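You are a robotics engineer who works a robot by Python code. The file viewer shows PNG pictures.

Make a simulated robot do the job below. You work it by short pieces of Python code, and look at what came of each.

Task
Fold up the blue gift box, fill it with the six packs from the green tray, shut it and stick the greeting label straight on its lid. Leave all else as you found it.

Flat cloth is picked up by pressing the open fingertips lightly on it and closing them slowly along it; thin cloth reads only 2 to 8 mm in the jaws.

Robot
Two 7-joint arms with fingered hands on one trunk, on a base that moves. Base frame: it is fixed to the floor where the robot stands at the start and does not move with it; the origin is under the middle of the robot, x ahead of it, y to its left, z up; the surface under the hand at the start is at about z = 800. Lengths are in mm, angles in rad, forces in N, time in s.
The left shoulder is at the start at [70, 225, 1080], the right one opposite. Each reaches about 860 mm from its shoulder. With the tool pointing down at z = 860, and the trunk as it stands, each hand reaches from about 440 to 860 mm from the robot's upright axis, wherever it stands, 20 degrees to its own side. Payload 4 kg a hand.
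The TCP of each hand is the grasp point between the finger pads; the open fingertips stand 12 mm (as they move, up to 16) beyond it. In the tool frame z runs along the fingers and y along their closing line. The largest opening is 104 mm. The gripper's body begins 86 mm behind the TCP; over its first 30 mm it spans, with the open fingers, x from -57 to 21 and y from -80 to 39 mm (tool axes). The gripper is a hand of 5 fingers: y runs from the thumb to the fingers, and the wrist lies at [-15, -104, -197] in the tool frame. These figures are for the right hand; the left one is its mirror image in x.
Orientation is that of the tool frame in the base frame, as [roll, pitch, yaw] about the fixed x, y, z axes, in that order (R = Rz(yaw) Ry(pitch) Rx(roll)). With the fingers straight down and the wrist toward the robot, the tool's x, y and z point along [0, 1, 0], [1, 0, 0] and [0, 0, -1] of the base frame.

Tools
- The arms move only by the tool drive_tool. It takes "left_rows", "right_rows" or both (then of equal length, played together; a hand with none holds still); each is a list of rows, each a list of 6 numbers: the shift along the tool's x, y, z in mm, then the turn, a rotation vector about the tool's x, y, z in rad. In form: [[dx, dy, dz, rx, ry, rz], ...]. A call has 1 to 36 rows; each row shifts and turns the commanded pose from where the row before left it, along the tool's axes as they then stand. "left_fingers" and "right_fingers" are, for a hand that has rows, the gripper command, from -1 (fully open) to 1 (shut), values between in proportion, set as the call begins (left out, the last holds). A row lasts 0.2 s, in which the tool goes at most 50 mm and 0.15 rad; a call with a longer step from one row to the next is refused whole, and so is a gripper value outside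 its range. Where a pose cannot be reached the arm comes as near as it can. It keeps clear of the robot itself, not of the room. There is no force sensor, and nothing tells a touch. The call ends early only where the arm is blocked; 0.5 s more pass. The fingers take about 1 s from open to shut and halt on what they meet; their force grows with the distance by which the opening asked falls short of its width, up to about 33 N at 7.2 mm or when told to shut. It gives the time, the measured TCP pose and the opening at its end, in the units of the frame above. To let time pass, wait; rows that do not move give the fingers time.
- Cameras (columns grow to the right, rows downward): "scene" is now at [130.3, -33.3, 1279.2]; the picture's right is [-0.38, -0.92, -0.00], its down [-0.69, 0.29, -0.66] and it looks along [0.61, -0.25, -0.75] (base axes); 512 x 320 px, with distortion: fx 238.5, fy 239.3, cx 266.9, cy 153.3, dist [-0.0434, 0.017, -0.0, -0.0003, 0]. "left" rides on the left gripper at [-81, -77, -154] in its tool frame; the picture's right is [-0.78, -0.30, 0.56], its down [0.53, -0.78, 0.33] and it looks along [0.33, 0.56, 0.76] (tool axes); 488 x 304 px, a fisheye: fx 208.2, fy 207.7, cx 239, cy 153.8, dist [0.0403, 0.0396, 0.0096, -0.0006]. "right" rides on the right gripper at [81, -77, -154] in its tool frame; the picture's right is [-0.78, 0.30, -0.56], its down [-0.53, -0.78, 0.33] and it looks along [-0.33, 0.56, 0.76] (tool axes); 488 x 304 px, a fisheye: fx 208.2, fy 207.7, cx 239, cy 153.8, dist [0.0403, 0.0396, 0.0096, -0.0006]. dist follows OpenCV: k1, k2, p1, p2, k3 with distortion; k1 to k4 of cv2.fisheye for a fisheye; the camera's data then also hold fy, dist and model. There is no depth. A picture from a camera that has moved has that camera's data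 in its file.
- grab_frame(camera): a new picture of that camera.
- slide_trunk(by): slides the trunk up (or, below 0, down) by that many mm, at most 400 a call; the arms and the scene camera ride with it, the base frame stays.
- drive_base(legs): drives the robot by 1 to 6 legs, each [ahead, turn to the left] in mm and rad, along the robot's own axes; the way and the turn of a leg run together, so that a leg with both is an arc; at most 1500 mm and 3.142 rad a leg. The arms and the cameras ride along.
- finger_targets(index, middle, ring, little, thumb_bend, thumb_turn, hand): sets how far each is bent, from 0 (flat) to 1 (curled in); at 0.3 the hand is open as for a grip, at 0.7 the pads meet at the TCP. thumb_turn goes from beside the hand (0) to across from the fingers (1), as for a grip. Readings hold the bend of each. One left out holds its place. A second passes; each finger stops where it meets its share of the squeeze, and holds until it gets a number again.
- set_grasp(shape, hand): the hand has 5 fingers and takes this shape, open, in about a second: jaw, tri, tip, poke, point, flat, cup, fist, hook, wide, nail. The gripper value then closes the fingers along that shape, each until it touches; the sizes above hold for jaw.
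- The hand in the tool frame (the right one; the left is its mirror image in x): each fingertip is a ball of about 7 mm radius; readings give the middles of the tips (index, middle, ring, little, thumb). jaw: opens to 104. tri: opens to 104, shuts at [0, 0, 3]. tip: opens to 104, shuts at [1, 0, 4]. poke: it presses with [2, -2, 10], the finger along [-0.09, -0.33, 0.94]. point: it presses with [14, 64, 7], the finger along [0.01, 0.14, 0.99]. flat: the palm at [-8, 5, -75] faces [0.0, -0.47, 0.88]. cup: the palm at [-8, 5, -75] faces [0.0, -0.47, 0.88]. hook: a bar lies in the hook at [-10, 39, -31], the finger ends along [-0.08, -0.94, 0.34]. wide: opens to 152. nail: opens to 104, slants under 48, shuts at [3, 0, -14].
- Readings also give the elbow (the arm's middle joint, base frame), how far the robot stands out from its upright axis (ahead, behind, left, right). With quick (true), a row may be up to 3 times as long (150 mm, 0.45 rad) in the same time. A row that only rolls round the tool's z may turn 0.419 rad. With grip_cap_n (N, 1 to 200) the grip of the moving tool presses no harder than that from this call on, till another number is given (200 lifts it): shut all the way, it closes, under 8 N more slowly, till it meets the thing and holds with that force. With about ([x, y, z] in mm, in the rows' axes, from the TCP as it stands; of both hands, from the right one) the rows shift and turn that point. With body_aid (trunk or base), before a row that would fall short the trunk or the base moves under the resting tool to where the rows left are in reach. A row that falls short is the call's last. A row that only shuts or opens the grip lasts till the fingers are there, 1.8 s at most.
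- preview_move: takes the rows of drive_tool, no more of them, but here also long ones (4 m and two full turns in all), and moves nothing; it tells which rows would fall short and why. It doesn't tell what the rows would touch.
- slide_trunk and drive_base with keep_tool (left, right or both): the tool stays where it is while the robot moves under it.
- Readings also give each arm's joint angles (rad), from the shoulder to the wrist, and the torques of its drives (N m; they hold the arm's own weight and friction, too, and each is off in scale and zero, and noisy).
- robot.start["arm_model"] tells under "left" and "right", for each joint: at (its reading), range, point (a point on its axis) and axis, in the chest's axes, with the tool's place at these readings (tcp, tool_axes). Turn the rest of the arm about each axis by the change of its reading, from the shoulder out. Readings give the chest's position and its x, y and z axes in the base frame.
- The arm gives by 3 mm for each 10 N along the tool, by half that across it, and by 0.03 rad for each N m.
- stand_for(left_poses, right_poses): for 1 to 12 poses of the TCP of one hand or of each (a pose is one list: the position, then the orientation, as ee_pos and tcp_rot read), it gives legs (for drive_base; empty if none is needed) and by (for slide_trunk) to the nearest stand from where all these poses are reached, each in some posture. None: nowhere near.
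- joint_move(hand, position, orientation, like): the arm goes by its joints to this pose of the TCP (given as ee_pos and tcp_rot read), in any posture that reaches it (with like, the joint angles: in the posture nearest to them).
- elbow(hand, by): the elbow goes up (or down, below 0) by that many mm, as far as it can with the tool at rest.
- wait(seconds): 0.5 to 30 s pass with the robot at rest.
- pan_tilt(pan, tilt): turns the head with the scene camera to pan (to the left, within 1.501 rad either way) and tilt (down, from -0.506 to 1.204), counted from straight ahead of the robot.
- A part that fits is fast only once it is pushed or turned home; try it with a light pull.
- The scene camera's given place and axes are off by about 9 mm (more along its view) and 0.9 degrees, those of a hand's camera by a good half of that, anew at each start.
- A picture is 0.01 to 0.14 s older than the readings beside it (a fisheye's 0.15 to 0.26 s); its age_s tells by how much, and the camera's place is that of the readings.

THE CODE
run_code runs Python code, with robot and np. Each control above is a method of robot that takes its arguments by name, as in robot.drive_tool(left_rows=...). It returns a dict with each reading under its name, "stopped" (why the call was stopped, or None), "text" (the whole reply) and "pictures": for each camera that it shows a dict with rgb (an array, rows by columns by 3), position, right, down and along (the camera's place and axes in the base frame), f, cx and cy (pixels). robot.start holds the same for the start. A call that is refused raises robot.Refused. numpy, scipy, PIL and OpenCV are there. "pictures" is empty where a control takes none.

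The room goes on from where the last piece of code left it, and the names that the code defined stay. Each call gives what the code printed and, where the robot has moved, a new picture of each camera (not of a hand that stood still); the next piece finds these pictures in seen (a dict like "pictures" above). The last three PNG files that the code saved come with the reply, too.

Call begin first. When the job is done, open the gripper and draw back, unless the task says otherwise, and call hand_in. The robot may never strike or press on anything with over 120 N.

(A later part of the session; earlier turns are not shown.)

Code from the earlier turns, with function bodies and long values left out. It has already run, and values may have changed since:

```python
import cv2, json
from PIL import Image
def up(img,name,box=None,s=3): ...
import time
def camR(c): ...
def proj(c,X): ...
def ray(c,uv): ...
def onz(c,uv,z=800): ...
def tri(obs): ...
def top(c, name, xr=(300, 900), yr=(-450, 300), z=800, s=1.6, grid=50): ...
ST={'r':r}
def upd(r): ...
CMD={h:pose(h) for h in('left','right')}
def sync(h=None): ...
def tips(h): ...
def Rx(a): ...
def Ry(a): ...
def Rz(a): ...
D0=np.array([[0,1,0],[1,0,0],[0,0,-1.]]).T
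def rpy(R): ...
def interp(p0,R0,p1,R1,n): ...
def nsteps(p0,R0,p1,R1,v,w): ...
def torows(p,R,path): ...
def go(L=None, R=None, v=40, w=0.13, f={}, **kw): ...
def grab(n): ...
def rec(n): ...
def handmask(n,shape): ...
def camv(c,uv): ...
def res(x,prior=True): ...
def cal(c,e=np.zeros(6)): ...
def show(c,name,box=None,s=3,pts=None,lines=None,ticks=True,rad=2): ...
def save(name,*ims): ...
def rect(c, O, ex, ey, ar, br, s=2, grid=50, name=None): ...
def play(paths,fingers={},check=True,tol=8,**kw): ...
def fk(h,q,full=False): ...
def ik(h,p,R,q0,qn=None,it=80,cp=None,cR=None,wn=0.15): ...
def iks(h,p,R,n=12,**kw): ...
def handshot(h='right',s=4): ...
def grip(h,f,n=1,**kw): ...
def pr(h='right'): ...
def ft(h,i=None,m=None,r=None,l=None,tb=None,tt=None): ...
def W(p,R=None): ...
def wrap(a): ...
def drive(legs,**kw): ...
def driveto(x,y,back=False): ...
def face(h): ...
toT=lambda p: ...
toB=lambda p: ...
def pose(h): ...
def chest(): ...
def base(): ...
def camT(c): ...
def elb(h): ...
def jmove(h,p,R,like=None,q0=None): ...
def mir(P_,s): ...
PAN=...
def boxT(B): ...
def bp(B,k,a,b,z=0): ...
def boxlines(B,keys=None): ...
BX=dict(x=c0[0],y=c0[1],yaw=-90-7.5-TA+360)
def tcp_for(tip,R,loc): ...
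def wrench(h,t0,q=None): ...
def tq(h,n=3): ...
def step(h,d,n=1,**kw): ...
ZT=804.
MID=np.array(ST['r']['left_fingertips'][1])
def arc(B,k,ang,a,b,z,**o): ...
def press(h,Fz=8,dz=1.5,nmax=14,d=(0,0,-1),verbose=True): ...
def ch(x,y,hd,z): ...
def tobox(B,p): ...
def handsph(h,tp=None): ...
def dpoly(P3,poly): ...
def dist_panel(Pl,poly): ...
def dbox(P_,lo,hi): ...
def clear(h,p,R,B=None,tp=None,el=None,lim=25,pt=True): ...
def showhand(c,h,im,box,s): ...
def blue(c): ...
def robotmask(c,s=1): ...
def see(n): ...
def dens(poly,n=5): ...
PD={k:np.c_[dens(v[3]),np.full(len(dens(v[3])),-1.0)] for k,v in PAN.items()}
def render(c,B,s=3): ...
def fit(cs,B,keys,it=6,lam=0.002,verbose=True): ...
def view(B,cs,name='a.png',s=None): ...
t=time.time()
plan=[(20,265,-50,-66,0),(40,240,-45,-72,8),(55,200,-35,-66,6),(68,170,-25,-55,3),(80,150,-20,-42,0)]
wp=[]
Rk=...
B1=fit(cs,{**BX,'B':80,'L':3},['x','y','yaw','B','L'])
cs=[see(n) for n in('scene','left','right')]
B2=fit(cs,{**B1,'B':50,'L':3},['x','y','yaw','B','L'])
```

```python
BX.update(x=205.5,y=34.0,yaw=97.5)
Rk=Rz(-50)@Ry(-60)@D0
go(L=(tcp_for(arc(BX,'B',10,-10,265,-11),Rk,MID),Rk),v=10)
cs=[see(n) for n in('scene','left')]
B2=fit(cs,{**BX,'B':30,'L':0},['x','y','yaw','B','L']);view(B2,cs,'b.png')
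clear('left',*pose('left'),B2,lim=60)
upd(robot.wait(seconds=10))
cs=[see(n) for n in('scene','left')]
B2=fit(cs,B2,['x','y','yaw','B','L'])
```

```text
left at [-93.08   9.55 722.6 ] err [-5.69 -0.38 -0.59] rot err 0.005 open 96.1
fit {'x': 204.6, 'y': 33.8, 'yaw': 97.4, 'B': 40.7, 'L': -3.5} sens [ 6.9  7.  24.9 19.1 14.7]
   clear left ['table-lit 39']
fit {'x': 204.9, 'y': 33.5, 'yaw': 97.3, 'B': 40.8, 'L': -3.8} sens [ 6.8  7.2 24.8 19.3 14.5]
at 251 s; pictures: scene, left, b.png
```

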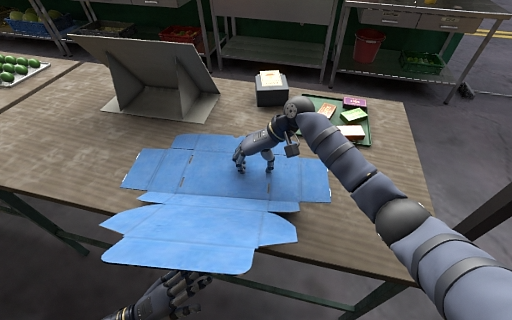

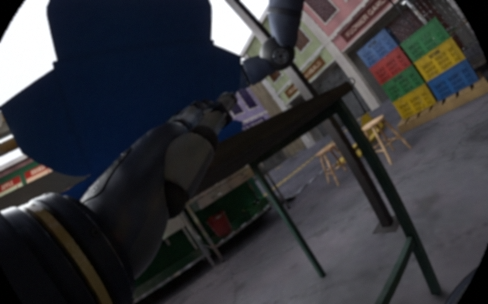

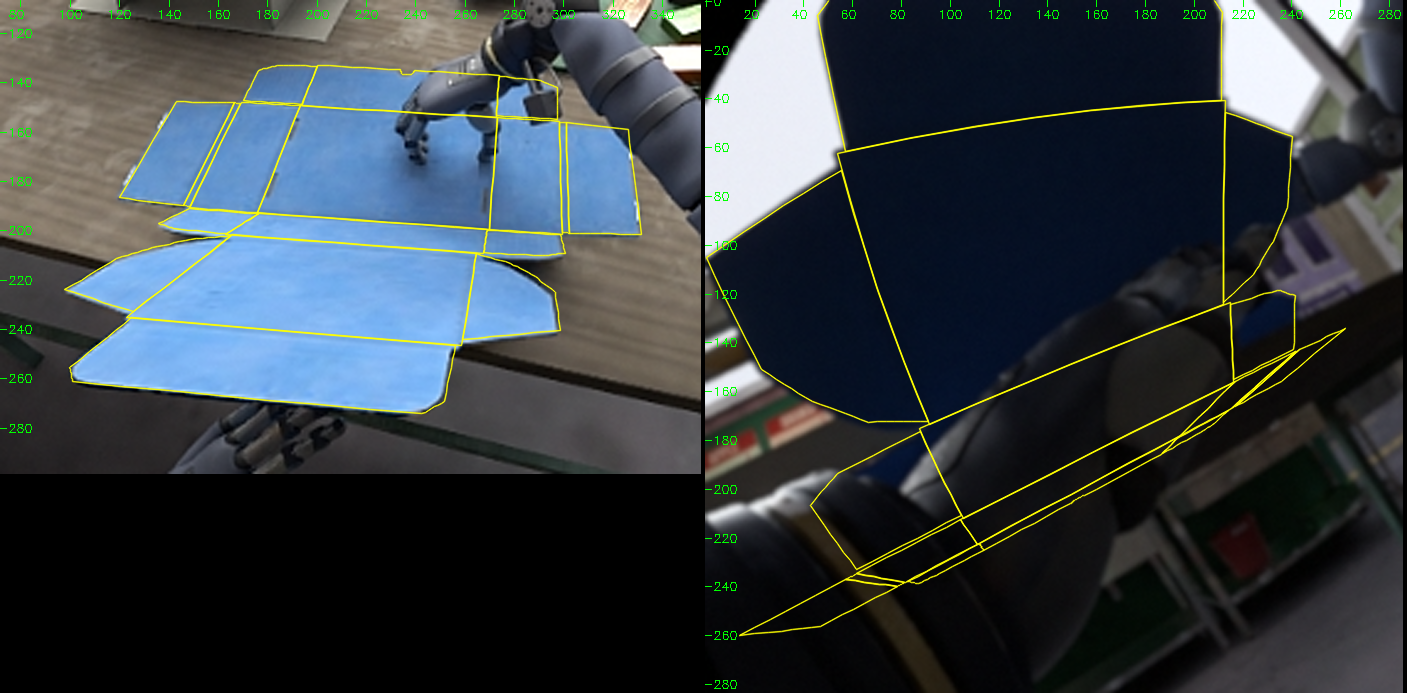

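```python
BX.update(x=205.0,y=33.7,yaw=97.4)
step('right',(0,0,-1))
def lplan(plan,a=-50):
    wp=[]
    for an,b,yw,pit,La in plan:
        Rk=Rz(yw)@Ry(pit)@D0;Bk={**BX,'B':an,'L':La}
        p=tcp_for(bp(Bk,'L' if b>160 else 'B',a,b,-11),Rk,MID);q,e,el,m=ik('left',p,Rk,ST['r']['left_joint angles']);print(an,q,round(e),el,clear('left',p,Rk,Bk,el=el,lim=15,pt=False));wp.append((p,Rk))
    return wp
wp=lplan([(36,240,-45,-70,0),(55,200,-35,-66,6),(68,170,-25,-55,3),(80,152,-20,-42,0),(88,150,-20,-36,0)])
ok=go(L=wp,v=12)
cs=[see(n) for n in('scene','left','right')]
B1=fit(cs,{**BX,'B':85,'L':0},['x','y','yaw','B','L']);view(B1,cs,'a.png')
go(L=wp[::-1][1:],v=12)
cs=[see(n) for n in('scene','left')]
BX=fit(cs,{**B1,'B':58,'L':0},['x','y','yaw','B','L']);view(BX,cs,'b.png')
```

```text
36 [-0.49  0.01  0.16  1.79  2.08 -1.25 -1.96] 0 [-446.3    25.57  848.55] ['L-ring -1']
55 [-0.45 -0.01  0.11  1.87  2.   -0.98 -1.92] 0 [-434.49   20.39  843.85] ['B-lit 11', 'L-ring -3']
68 [-0.52  0.1  -0.04  2.02  1.82 -0.56 -1.76] 0 [-458.17   47.65  853.59] ['table-thumb 14', 'B-ring 0', 'L-ring -1']
80 [-0.48  0.35 -0.24  2.19  0.71 -0.29 -0.54] 0 [-455.47  126.99  863.88] ['B-ring 1', 'L-mid 5']
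88 [-0.44  0.36 -0.24  2.26  0.47 -0.48 -0.26] 0 [-442.38  134.66  859.87] ['B-ring 0', 'L-ring 6']
left at [ 36.34 -15.17 795.7 ] err [-6.42 -1.53  2.3 ] rot err 0.011 open 96.1
fit {'x': 202.0, 'y': 28.2, 'yaw': 97.4, 'B': 88.6, 'L': -9.5} sens [24.2 12.7 40.5 32.9 13.9]
left at [-28.3 -38.6 781.8] err [-4.16  0.6   0.35] rot err 0.007 open 96.1
fit {'x': 206.1, 'y': 35.0, 'yaw': 97.6, 'B': 41.4, 'L': 4.4} sens [ 4.9  5.3 17.7 10.8  6.9]
at 258 s; pictures: scene, left, a.png, b.png
```

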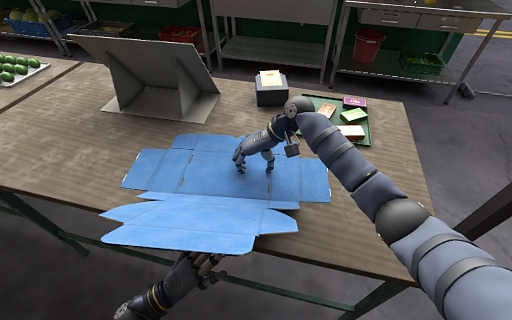

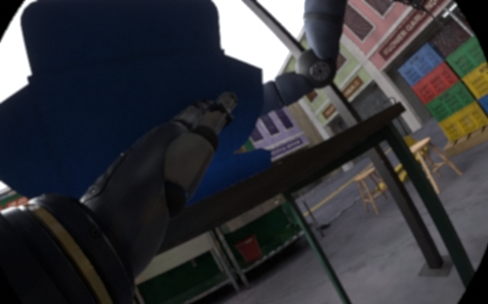

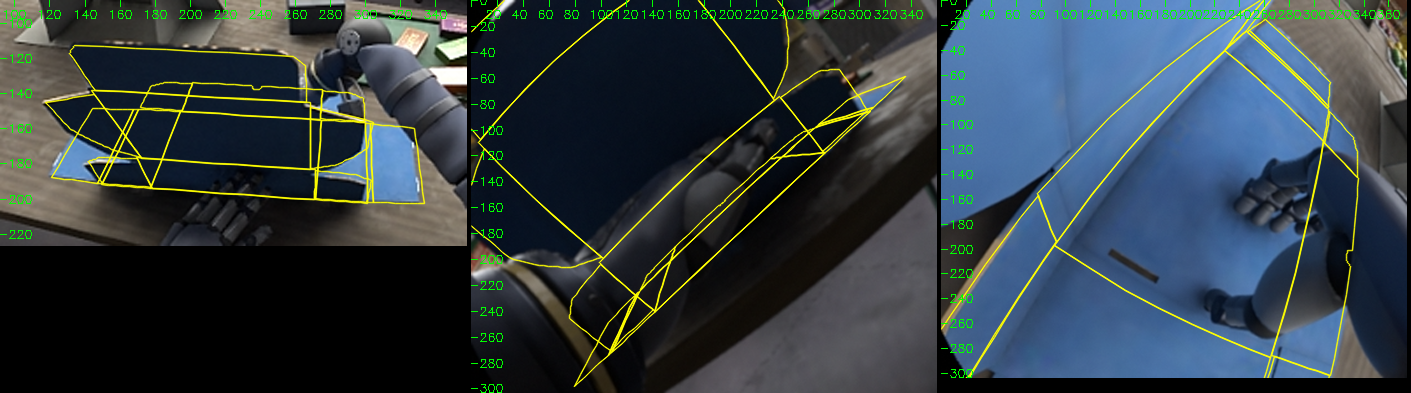

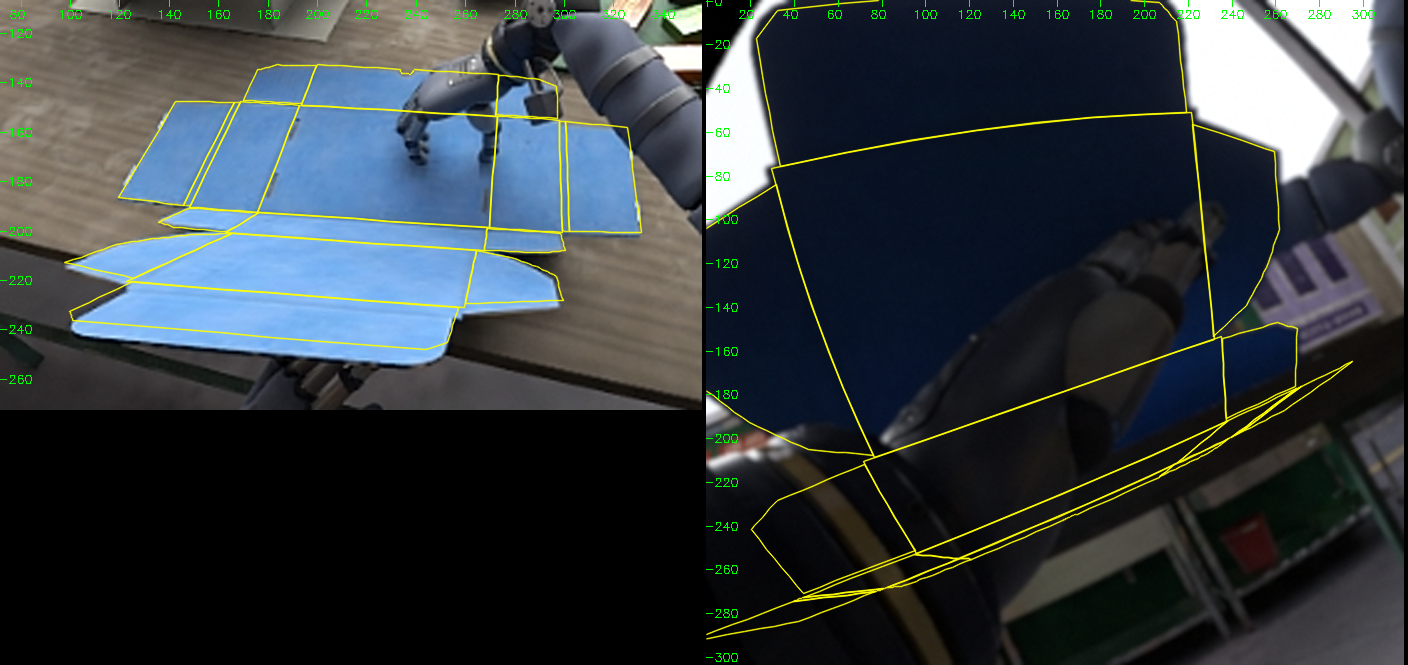

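```python
BX.update(x=205.5,y=34.3,yaw=97.5,B=46,L=-2)
Rh=Rz(7.5+70)@D0;ph=bp(BX,'base',-222,-25,8)
go(R=[(CMD['right'][0]+[0,0,40],None)],v=20)
go(R=[(ph+[0,0,40],Rh)],v=30,f={'right':-0.9})
go(R=[(ph+[0,0,10],Rh)],v=15)
press('right',14)
print([tobox(BX,t) for t in tips('right')])
for an in(90,110,125): clear('right',*pose('right'),{**BX,'B':an,'L':0},el=elb('right'),lim=30)
go(L=(CMD['left'][0]+[-40,0,-25],None))
upd(robot.set_grasp(shape='point',hand='left'));upd(robot.wait(seconds=1));pr('left')
IDX=np.array(ST['r']['left_fingertips'][0])
wp=[]
for an,r_,yw,pit in[(38,72,-15,-72),(55,66,-15,-66),(70,62,-15,-58),(85,62,-15,-48),(100,64,-15,-35),(112,66,-15,-25),(122,66,-15,-18)]:
    Rk=Rz(yw)@Ry(pit)@D0;Bk={**BX,'B':max(an,46),'L':0}
    p=tcp_for(bp({**BX,'B':an},'B',-90,82+r_,-11),Rk,IDX);q,e,el,m=ik('left',p,Rk,ST['r']['left_joint angles']);print(an,q,round(e),el,clear('left',p,Rk,Bk,el=el,lim=15,pt=False));wp.append((p,Rk))
```

```text
right at [224.02 -42.4  845.9 ] err [ 0.78  0.74 -2.6 ] rot err 0.002 open 58.8
right at [ 255.97 -181.32  854.9 ] err [-3.29  1.22  2.9 ] rot err 0.003 open 95.9
right at [ 258.27 -181.96  823.9 ] err [-0.99  0.58  1.9 ] rot err 0.004 open 95.9
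right pressed 9 [ 259.26 -182.54  806.  ] [ 259.56 -182.39  813.7 ] F [ -0.2    1.71 -14.26] tips z [811.42 810.37 814.92 833.5  809.49]
[array([-167.51,  -38.98,    7.42]), array([-172.87,  -55.23,    6.37]), array([-178.21,  -71.02,   10.92]), array([-184.89,  -84.51,   29.5 ]), array([-275.69,   -5.85,    5.49])]
   clear right ['table-thumb 1', 'Fem-ring 10', 'Sm-mid -1', 'Rm-ring 21', 'Im-thumb -2']
   clear right ['table-thumb 1', 'Fem-ring 10', 'Sm-mid -1', 'Rm-ring 21', 'Im-thumb -2']
   clear right ['table-thumb 1', 'Fem-ring 10', 'Sm-mid -1', 'Rm-ring 21', 'Im-thumb -2', 'Lfm-palm 16']
left at [-68.65 -39.99 755.4 ] err [-4.51 -0.8  -1.05] rot err 0.006 open 96.1
point 0.2 [0.29, 1.0, 1.0, 1.0, 0.99, 0.88] [[-13.9, 63.3, -0.2], [9.5, -7.2, -56.8], [24.3, -10.1, -62.6], [36.8, -9.9, -67.8], [-16.6, 30.3, -27.5]]
38 [-0.49 -0.27  0.06  1.75  2.19 -0.86 -2.41] 0 [-425.87  -65.28  859.73] ['table-thumb -11', 'B-idx 11', 'L-idx 13']
55 [-0.5  -0.2  -0.02  1.88  2.08 -0.65 -2.25] 0 [-436.05  -45.35  857.02] ['table-thumb -13', 'B-idx 1', 'L-idx 7']
70 [-0.48 -0.02 -0.16  2.02  1.83 -0.33 -1.91] 0 [-444.14   11.18  848.73] ['table-thumb 2', 'B-idx 1', 'L-idx 10']
85 [ 0.22  0.82 -1.16  2.16  2.11  0.74 -1.52] 0 [-295.32  280.92  919.57] ['B-idx 1', 'L-idx 10']
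100 [ 0.77  0.89 -1.58  2.28  2.63  0.99 -1.61] 0 [-204.78  313.41  990.71] ['B-idx 1', 'L-idx 8']
112 [ 1.21  0.84 -1.88  2.3   2.86  1.06 -1.56] 65 [-143.39  314.66 1062.24] ['B-idx 1', 'L-idx 7']
122 [ 1.4   0.8  -1.96  2.31  2.86  1.08 -1.57] 188 [-119.41  308.42 1101.46] ['B-idx 1', 'L-idx 7']
at 272 s; pictures: scene, right, left
```

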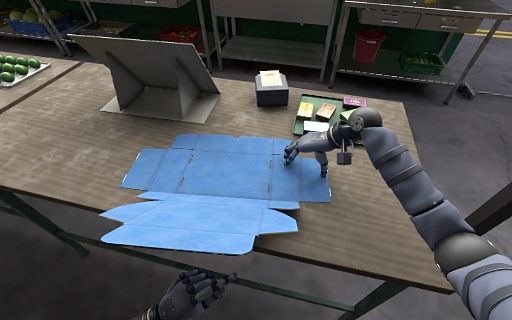

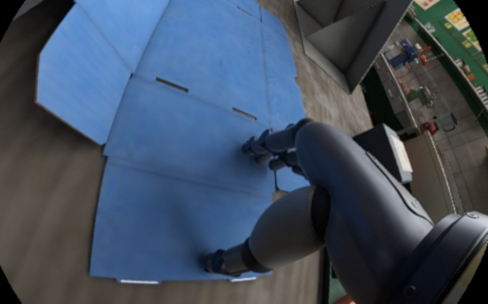

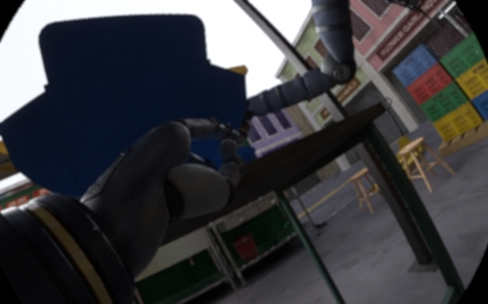

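```python
wp=[];q=ST['r']['left_joint angles']
for an,r_,yw,pit in[(38,135,-15,-66),(46,120,-15,-64),(60,90,-15,-58),(75,72,-15,-50),(90,66,-15,-42),(102,66,-15,-35),(114,66,-15,-28),(124,66,-15,-22)]:
    Rk=Rz(yw)@Ry(pit)@D0;Bk={**BX,'B':max(an,46),'L':0}
    p=tcp_for(bp({**BX,'B':an},'B',-85,82+r_,-11),Rk,IDX);q,e,el,m=ik('left',p,Rk,q,qn=q);print(an,q,round(e),el,clear('left',p,Rk,Bk,el=el,lim=15,pt=False));wp.append((p,Rk))
ok=go(L=wp[:4],v=12)
print(ST['r']['left_joint angles'],wrench('right',ST['t0right']));pr('left')
cs=[see(n) for n in('scene','left','right')]
view({**BX,'B':75},cs,'a.png')
```

```text
38 [-0.73 -0.16 -0.05  2.07  2.15 -0.66 -2.31] 0 [-500.34  -45.81  893.5 ] []
46 [-0.67 -0.12 -0.08  2.1   2.07 -0.55 -2.2 ] 0 [-489.76  -30.02  881.2 ] ['L-idx 1']
60 [-0.55  0.07 -0.2   2.12  1.88 -0.25 -1.92] 0 [-468.38   34.42  858.73] ['B-idx 7', 'L-idx 1']
75 [-0.27  0.54 -0.57  2.18  2.23  0.32 -1.96] 0 [-403.08  189.31  866.97] ['B-idx 1', 'L-idx 3']
90 [ 0.03  0.74 -0.85  2.24  2.51  0.63 -1.99] 0 [-330.87  256.33  896.86] ['B-idx 1', 'L-idx 7']
102 [ 0.34  0.84 -1.08  2.28  2.74  0.83 -1.96] 0 [-269.97  289.93  932.65] ['B-idx 1', 'L-idx 7']
114 [ 0.72  0.88 -1.38  2.28  2.86  0.97 -1.87] 46 [-208.58  310.61  983.65] ['B-idx 1', 'L-idx 7']
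124 [ 1.1   0.86 -1.69  2.28  2.86  1.04 -1.73] 134 [-157.81  316.66 1043.74] ['B-idx 1', 'L-idx 7']
left at [ 67.19 -39.52 822.9 ] err [-3.54  1.05  0.82] rot err 0.013 open 0.2
[-0.307, 0.517, -0.541, 2.183, 2.25, 0.276, -1.995] [ -1.95   0.53 -12.64]
point 0.2 [0.27, 1.0, 1.0, 1.0, 0.99, 0.88] [[-14.1, 65.4, -1.6], [9.5, -7.2, -56.8], [24.3, -10.1, -62.6], [36.8, -9.9, -67.8], [-16.6, 30.3, -27.5]]
at 275 s; pictures: scene, left, a.png
```

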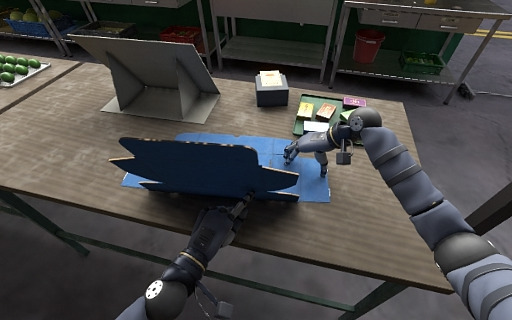

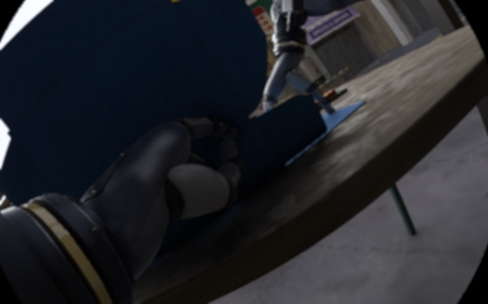

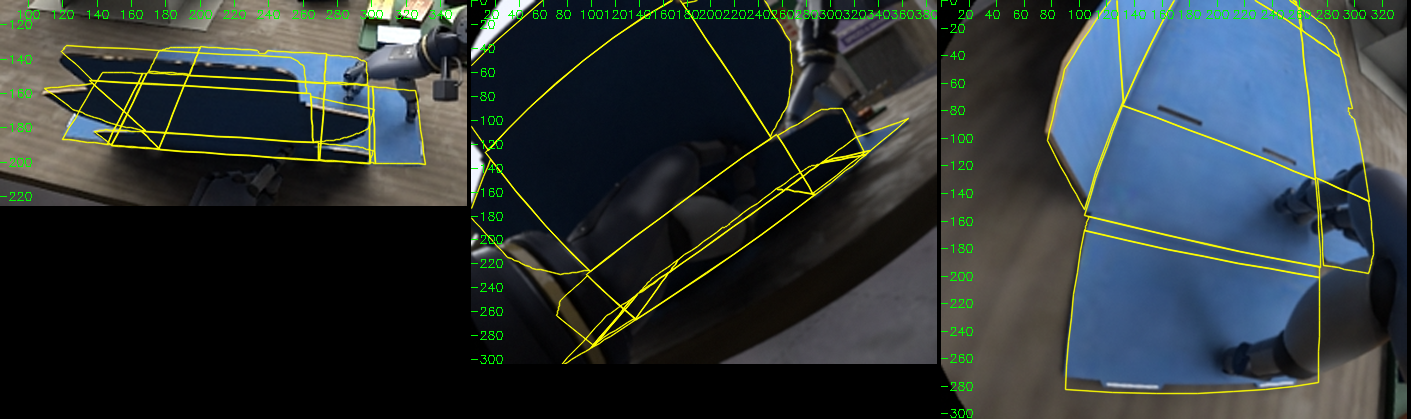

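```python
wp2=[];q=ST['r']['left_joint angles']
for an,r_,yw,pit in[(90,66,-15,-44),(102,66,-15,-42),(114,66,-15,-40),(125,66,-15,-38)]:
    Rk=Rz(yw)@Ry(pit)@D0;Bk={**BX,'B':max(an,46),'L':0}
    p=tcp_for(bp({**BX,'B':an},'B',-85,82+r_,-11),Rk,IDX);q,e,el,m=ik('left',p,Rk,q,qn=q);print(an,q,round(e),el,clear('left',p,Rk,Bk,el=el,lim=15,pt=False));wp2.append((p,Rk))
ok=go(L=wp2,v=8)
print(ST['r']['left_joint angles'],wrench('right',ST['t0right']));pr('left')
cs=[see(n) for n in('scene','left','right')]
B1=fit(cs,{**BX,'B':120,'L':2},['x','y','yaw','B','L']);view(B1,cs,'a.png')
go(L=wp2[::-1][1:]+[wp[3],(wp[3][0]+[-30,0,10],wp[3][1])],v=10)
cs=[see(n) for n in('scene','left','right')]
B2=fit(cs,{**B1,'B':88,'L':0},['x','y','yaw','B','L']);view(B2,cs,'b.png')
```

```text
90 [-0.03  0.7  -0.79  2.21  2.45  0.57 -1.98] 0 [-344.12  244.19  888.85] ['B-idx 1', 'L-idx 5']
102 [ 0.15  0.77 -0.94  2.21  2.5   0.67 -1.9 ] 0 [-305.73  268.57  907.42] ['B-idx 1', 'L-idx 5']
114 [ 0.32  0.81 -1.08  2.19  2.56  0.74 -1.84] 0 [-272.76  284.09  926.09] ['B-idx 1', 'L-idx 5']
125 [ 0.47  0.83 -1.21  2.17  2.62  0.78 -1.78] 0 [-245.01  294.1   944.39] ['B-idx 2', 'L-idx 6']
left at [116.52 -30.37 828.4 ] err [-2.91  0.24  3.16] rot err 0.018 open 0.2
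[0.15, 0.707, -0.834, 2.182, 2.749, 0.654, -2.136] [ -3.67  -0.58 -12.66]
point 0.2 [0.27, 1.0, 1.0, 1.0, 0.99, 0.88] [[-14.1, 65.4, -1.6], [9.5, -7.2, -56.8], [24.3, -10.1, -62.6], [36.8, -9.9, -67.8], [-16.6, 30.3, -27.5]]
fit {'x': 206.3, 'y': 39.4, 'yaw': 96.6, 'B': 118.3, 'L': -2.0} sens [16.7 12.5 38.8 30.  20.9]
left at [ 38.75 -40.1  832.2 ] err [-1.98  0.47  0.12] rot err 0.007 open 0.2
fit {'x': 208.4, 'y': 39.9, 'yaw': 96.9, 'B': 74.3, 'L': -6.0} sens [14.4 10.8 33.6 17.2 10.5]
at 280 s; pictures: scene, left, a.png, b.png
```

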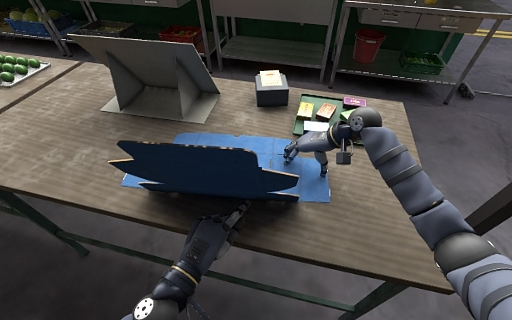

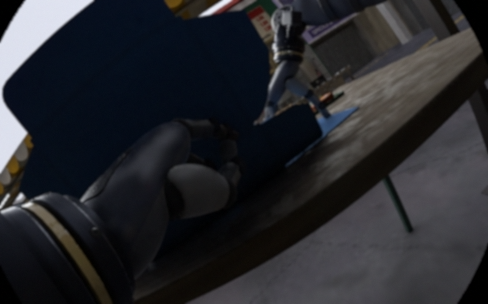

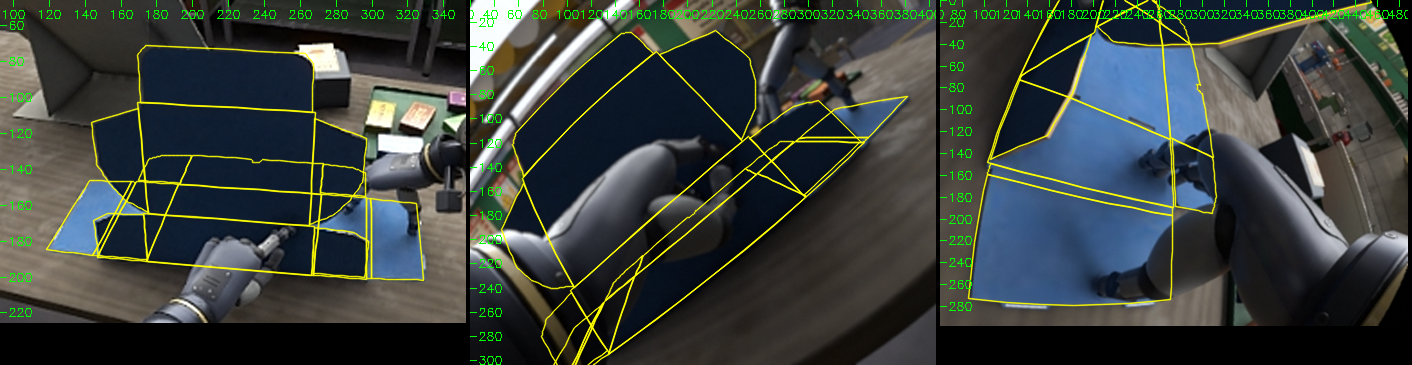

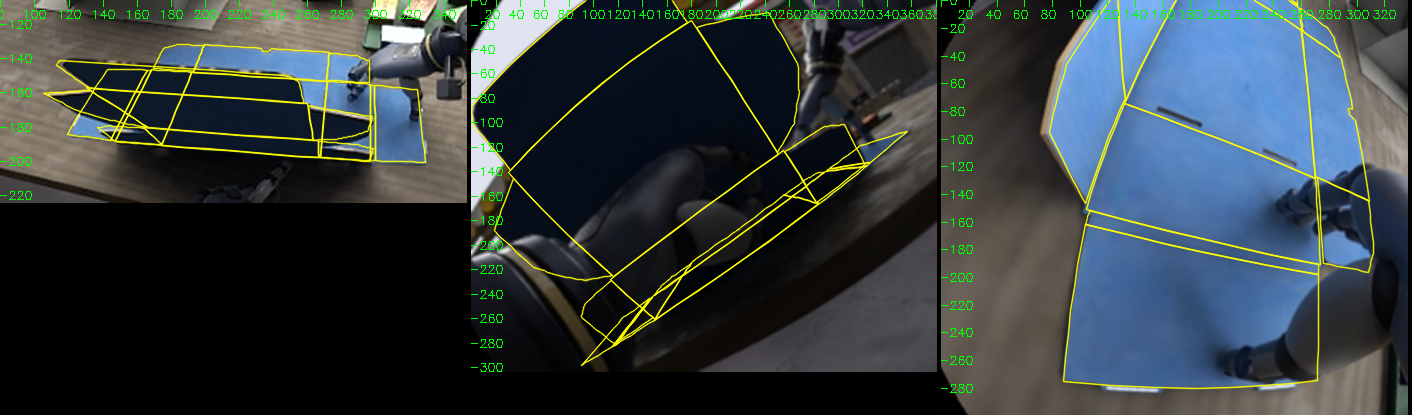

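```python
BX.update(x=208,y=38,yaw=96.9,B=73,L=-3)
def view(B,cs,name='a.png',s=None,lines=True):
    ims=[]
    for c in cs:
        uv=proj(c,np.concatenate(boxlines(B)));uv=uv[uv[:,0]>-5000]
        if len(uv)==0: continue
        lo=np.maximum(uv.min(0)-25,0);hi=np.minimum(uv.max(0)+25,c['rgb'].shape[1::-1])
        if (hi-lo).min()<20: continue
        wd=1300 if (len(ims)==0 and len(cs)!=2) else 700
        sc=s or min(5,wd/(hi[0]-lo[0]),(650 if len(cs)>1 else 950)/(hi[1]-lo[1]))
        c2=dict(c);c2['rgb']=(255*(c['rgb']/255.)**0.7).astype(np.uint8)
        ims.append(show(c2,None,(*lo,*hi),sc,lines=boxlines(B) if lines else None))
    def hs(l): 
        h=max(i.shape[0] for i in l);return np.hstack([np.pad(i,((0,h-i.shape[0]+4),(0,4),(0,0))) for i in l])
    rows=[hs(ims)] if len(ims)<3 else [hs(ims[:1]),hs(ims[1:])]
    w=max(r.shape[1] for r in rows);Image.fromarray(np.vstack([np.pad(r,((0,0),(0,w-r.shape[1]),(0,0))) for r in rows])).save(name)
def look(B=None,keys=None,cams=('scene','left','right'),name='a.png',lines=True):
    B=B or BX;cs=[see(n) for n in cams];ST['cs']=cs
    if keys: B=fit(cs,B,keys)
    view(B,cs,name,lines=lines);return B
Rh=Rz(7+35)@D0;ph=bp(BX,'base',-252,-5,8)
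go(R=[(CMD['right'][0]+[0,0,35],None)],v=20)
go(R=[(ph+[0,0,35],Rh)],v=30,f={'right':-0.45})
go(R=[(ph+[0,0,10],Rh)],v=15)
press('right',14)
print([tobox(BX,t) for t in tips('right')])
for an in(110,125,145): clear('right',*pose('right'),{**BX,'B':an,'L':0},el=elb('right'),lim=30)
wp2=[];q=ST['r']['left_joint angles']
for an,r_,yw,pit in[(72,70,-15,-48),(90,66,-15,-44),(105,66,-15,-42),(120,66,-15,-38),(135,66,-15,-34),(150,66,-15,-30)]:
    Rk=Rz(yw)@Ry(pit)@D0;Bk={**BX,'B':max(an,46),'L':0}
    p=tcp_for(bp({**BX,'B':an},'B',-85,82+r_,-11),Rk,IDX);q,e,el,m=ik('left',p,Rk,q,qn=q);print(an,q,round(e),el,clear('left',p,Rk,Bk,el=el,lim=15,pt=False));wp2.append((p,Rk))
```

```text
right at [ 259.46 -182.74  840.1 ] err [ 0.2 -0.2 -0.9] rot err 0.004 open 94.9
right at [ 242.31 -212.15  845.3 ] err [-0.93 -0.58 -1.7 ] rot err 0.005 open 74.8
right at [ 242.72 -212.45  819.6 ] err [-0.52 -0.87 -2.4 ] rot err 0.006 open 75.4
right pressed 9 [ 243.24 -211.57  806.  ] [ 243.09 -210.65  814.  ] F [  0.4    1.44 -14.91] tips z [810.17 811.3  814.04 827.99 811.3 ]
[array([-220.53,  -37.42,    6.17]), array([-234.55,  -46.87,    7.3 ]), array([-246.81,  -57.4 ,   10.04]), array([-258.32,  -68.25,   23.99]), array([-278.26,   32.6 ,    7.3 ])]
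   clear right ['table-idx 2', 'Sm-idx 9', 'Rm-idx 2', 'Im-idx -1']
   clear right ['table-idx 2', 'Sm-idx 9', 'Rm-idx 2', 'Im-idx -1']
   clear right ['table-idx 2', 'Sm-idx 9', 'Rm-idx 2', 'Im-idx -1', 'Lfm-idx 25']
72 [-0.19  0.66 -0.69  2.2   2.21  0.45 -1.85] 0 [-381.33  227.01  881.27] ['B-idx 1', 'L-idx 4']
90 [ 0.04  0.76 -0.87  2.22  2.41  0.61 -1.87] 0 [-328.72  262.77  899.91] ['B-idx 1', 'L-idx 7']
105 [ 0.22  0.81 -1.    2.21  2.49  0.69 -1.83] 0 [-292.19  280.28  916.44] ['B-idx 1', 'L-idx 7']
120 [ 0.43  0.84 -1.17  2.19  2.63  0.78 -1.81] 0 [-252.28  295.83  940.61] ['B-idx 1', 'L-idx 7']
135 [ 0.64  0.86 -1.34  2.16  2.76  0.83 -1.77] 0 [-216.46  305.14  966.87] ['B-idx 1', 'L-idx 7']
150 [ 0.84  0.85 -1.51  2.13  2.86  0.86 -1.71] 0 [-184.26  309.19  994.4 ] ['B-idx 1', 'L-idx 7']
at 292 s; pictures: scene, right
```

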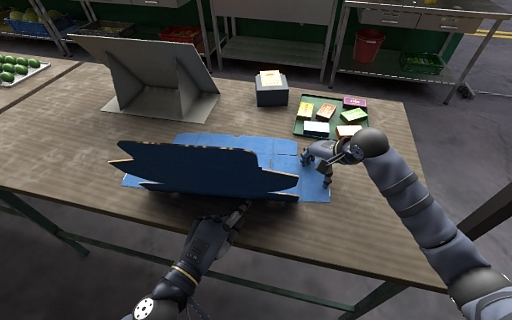

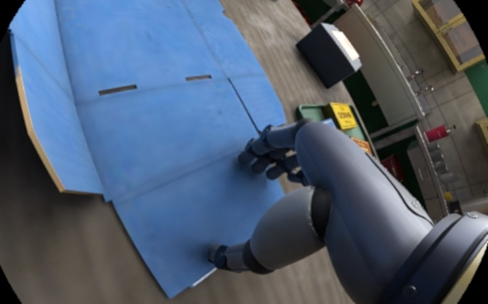

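```python
wp2=[]
for an,r_,yw,pit in[(72,70,-15,-48),(90,66,-15,-44),(105,66,-15,-42),(120,66,-15,-40),(135,66,-15,-38),(149,66,-15,-38)]:
    Rk=Rz(yw)@Ry(pit)@D0;wp2.append((tcp_for(bp({**BX,'B':an},'B',-85,82+r_,-11),Rk,IDX),Rk))
ok=go(L=wp2,v=8)
print(ST['r']['left_joint angles'],wrench('right',ST['t0right']));pr('left')
upd(robot.wait(seconds=2))
B1=look({**BX,'B':140,'L':2},['x','y','yaw','B','L'])
go(L=wp2[::-1][1:]+[(wp2[0][0]+[-30,0,10],wp2[0][1])],v=10)
B2=look({**B1,'B':88,'L':0},['x','y','yaw','B','L'],name='b.png')
```

```text
left at [139.17 -22.7  811.9 ] err [-3.71  1.11  3.61] rot err 0.015 open 0.2
[0.222, 0.71, -0.876, 2.08, 2.744, 0.599, -2.072] [ -2.35  -0.31 -14.65]
point 0.2 [0.27, 1.0, 1.0, 1.0, 0.99, 0.88] [[-13.9, 64.7, -0.8], [9.5, -7.2, -56.8], [24.3, -10.1, -62.6], [36.8, -9.9, -67.8], [-16.6, 30.3, -27.5]]
fit {'x': 219.8, 'y': 41.7, 'yaw': 94.2, 'B': 135.8, 'L': -0.2} sens [12.9  9.8 31.4 19.  13.6]
left at [ 34.17 -34.21 830.5 ] err [-3.61  1.53  0.5 ] rot err 0.010 open 96.0
fit {'x': 219.9, 'y': 41.1, 'yaw': 94.2, 'B': 113.0, 'L': -16.0} sens [12.6  7.  30.1 13.9 10.3]
at 301 s; pictures: scene, left, a.png, b.png
```

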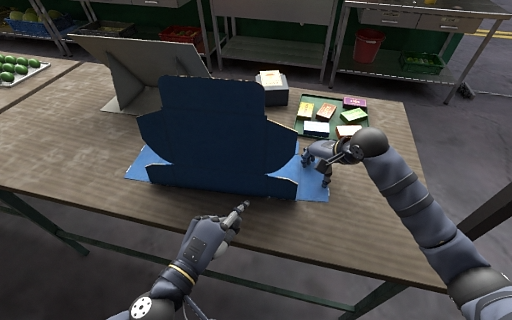

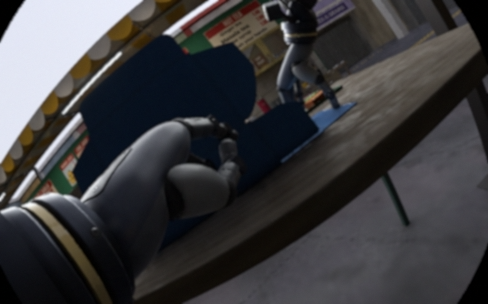

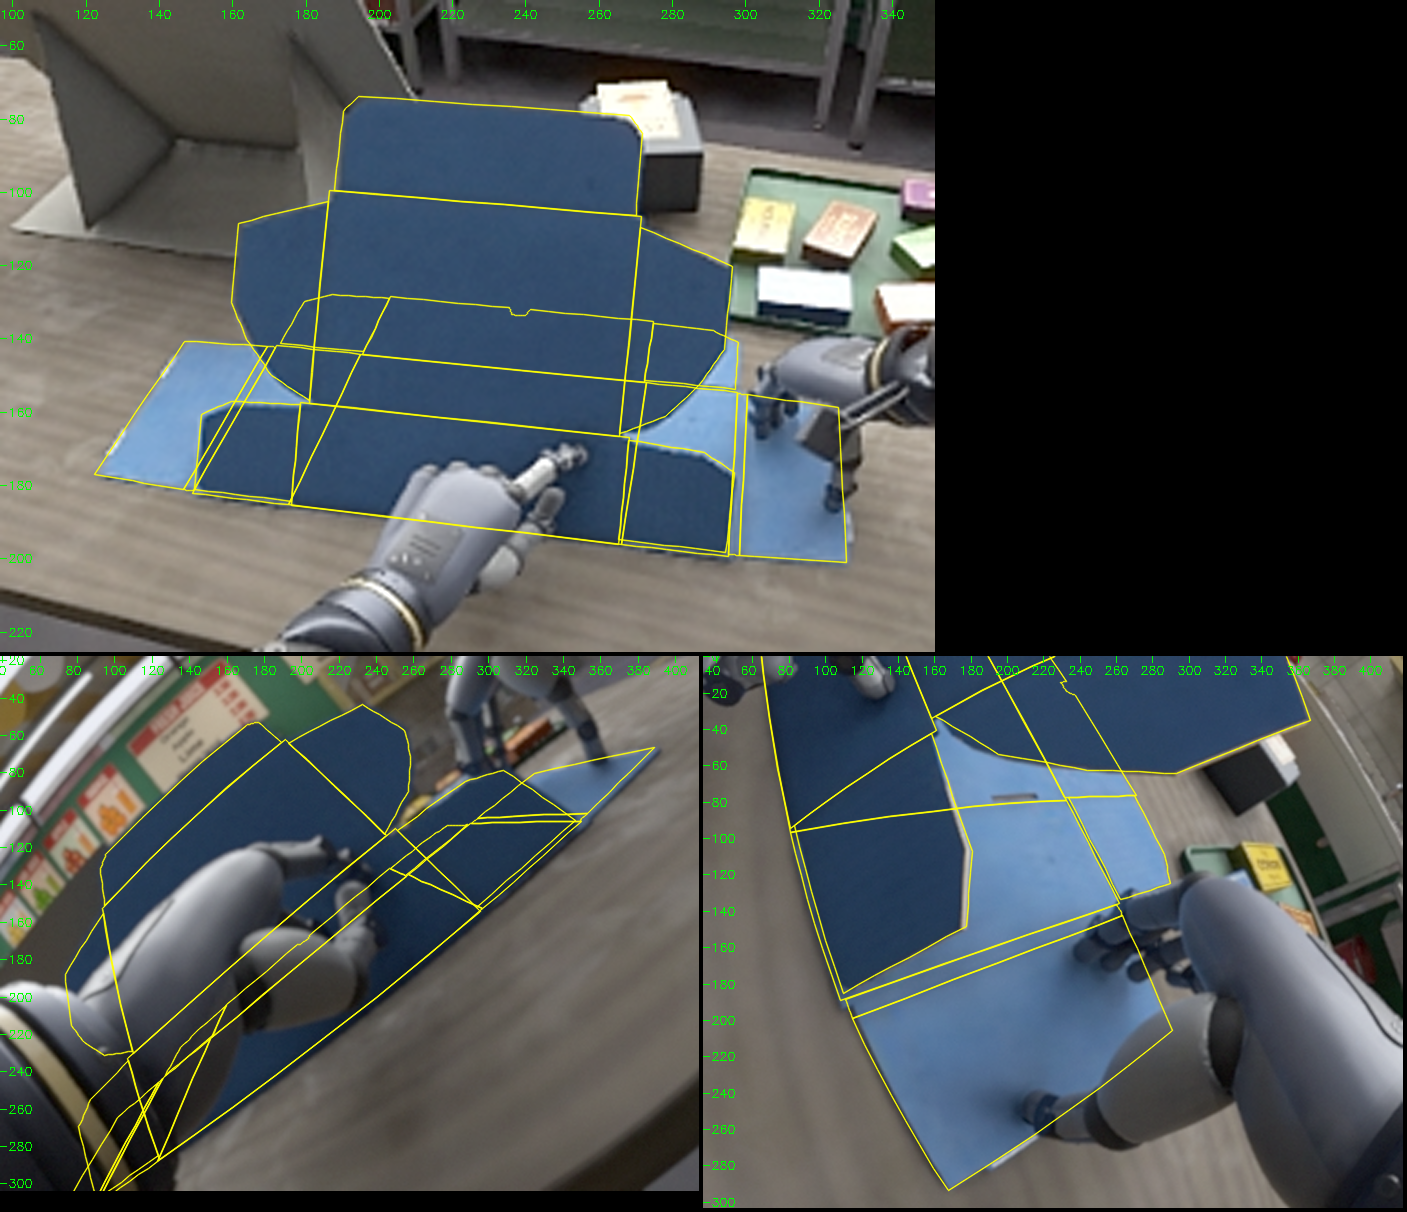

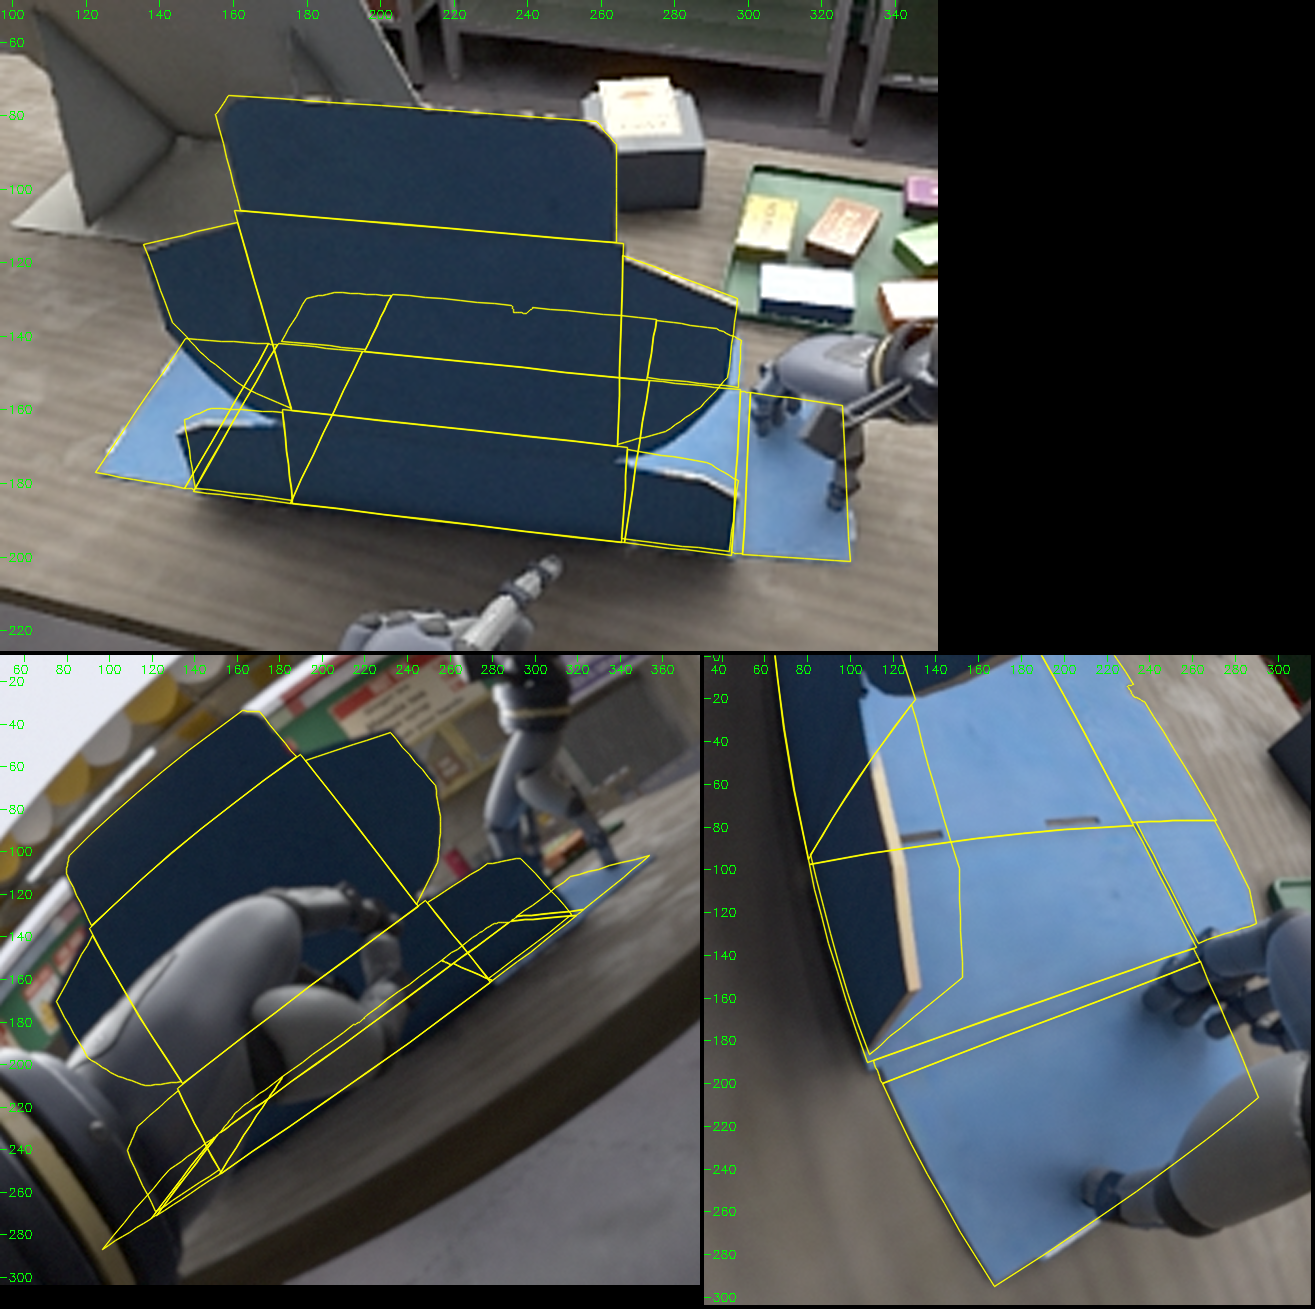

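```python
BX.update(x=219.8,y=41.4,yaw=94.2,B=101,L=0)
go(R=[(CMD['right'][0]+[0,0,50],None),((200,-330,960),Rz(40)@D0)],L=[(CMD['left'][0]+[-30,0,30],None),((-10,250,930),Rz(-20)@Ry(-50)@D0)],v=30)
upd(robot.set_grasp(shape='jaw',hand='left'))
upd(robot.slide_trunk(by=230));sync()
print(chest()[0],CMD['left'][0],CMD['right'][0],ST['r']['left_joint angles'])
upd(robot.pan_tilt(pan=0.15,tilt=0.9))
BX=look(BX,['x','y','yaw','B'])
g=bp(BX,'T',0,362,-1.5);print(g)
q=ST['r']['right_joint angles']
for y in(0,45,90,135,160,184):
    q,e,el,m=ik('right',(60,-120,1160),Rz(y)@D0,q);print(y,q,round(e),el,round(m,2))
q=ST['r']['right_joint angles']
for y in(0,-45,-90):
    q,e,el,m=ik('right',(60,-120,1160),Rz(y)@D0,q);print(y,q,round(e),el,round(m,2))
```

```text
left at [-12.57 249.36 927.6 ] err [-2.57 -0.64 -2.4 ] rot err 0.001 open 96.0
right at [ 198.59 -330.9   959.6 ] err [-1.41 -0.9  -0.4 ] rot err 0.002 open 76.8
[-337.   -188.88 1377.1 ] [ -10.93  249.15 1156.6 ] [ 199.14 -330.3  1187.4 ] [-0.696, 0.658, 0.698, 2.096, 2.211, -0.7, -1.286]
fit {'x': 219.4, 'y': 39.5, 'yaw': 94.5, 'B': 100.6} sens [ 5.8  4.1 13.9 11.7]
[ 187.53   36.99 1079.5 ]
0 [ 1.85  0.23 -1.87  2.22  1.12 -1.6   2.22] 0 [  93.32 -393.44 1460.69] 0.29
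45 [ 1.49  0.57 -1.57  2.31  0.89 -1.33  1.21] 0 [  86.05 -501.98 1354.5 ] 0.2
90 [ 1.29  0.66 -1.33  2.12  1.39 -1.1   0.04] 0 [  67.34 -530.92 1306.96] 0.39
135 [ 1.3   0.5  -1.29  1.8   1.88 -1.36 -0.93] 0 [  83.69 -482.86 1302.19] 0.64
160 [ 1.4   0.39 -1.4   1.64  2.05 -1.54 -1.35] 0 [  96.76 -443.46 1326.47] 0.47
184 [ 1.51  0.27 -1.55  1.52  2.15 -1.69 -1.73] 0 [ 103.37 -402.53 1357.2 ] 0.31
0 [ 1.85  0.23 -1.87  2.22  1.12 -1.6   2.22] 0 [  93.32 -393.44 1460.69] 0.29
-45 [ 2.05 -0.05 -2.02  1.94  1.68 -1.6   2.81] 0 [  57.56 -307.69 1520.86] 0.19
-90 [ 2.27 -0.3  -2.35  1.63  2.42 -1.42  3.  ] 7 [  -4.42 -240.49 1565.67] 0.0
at 310 s; pictures: scene, right, left, a.png
```

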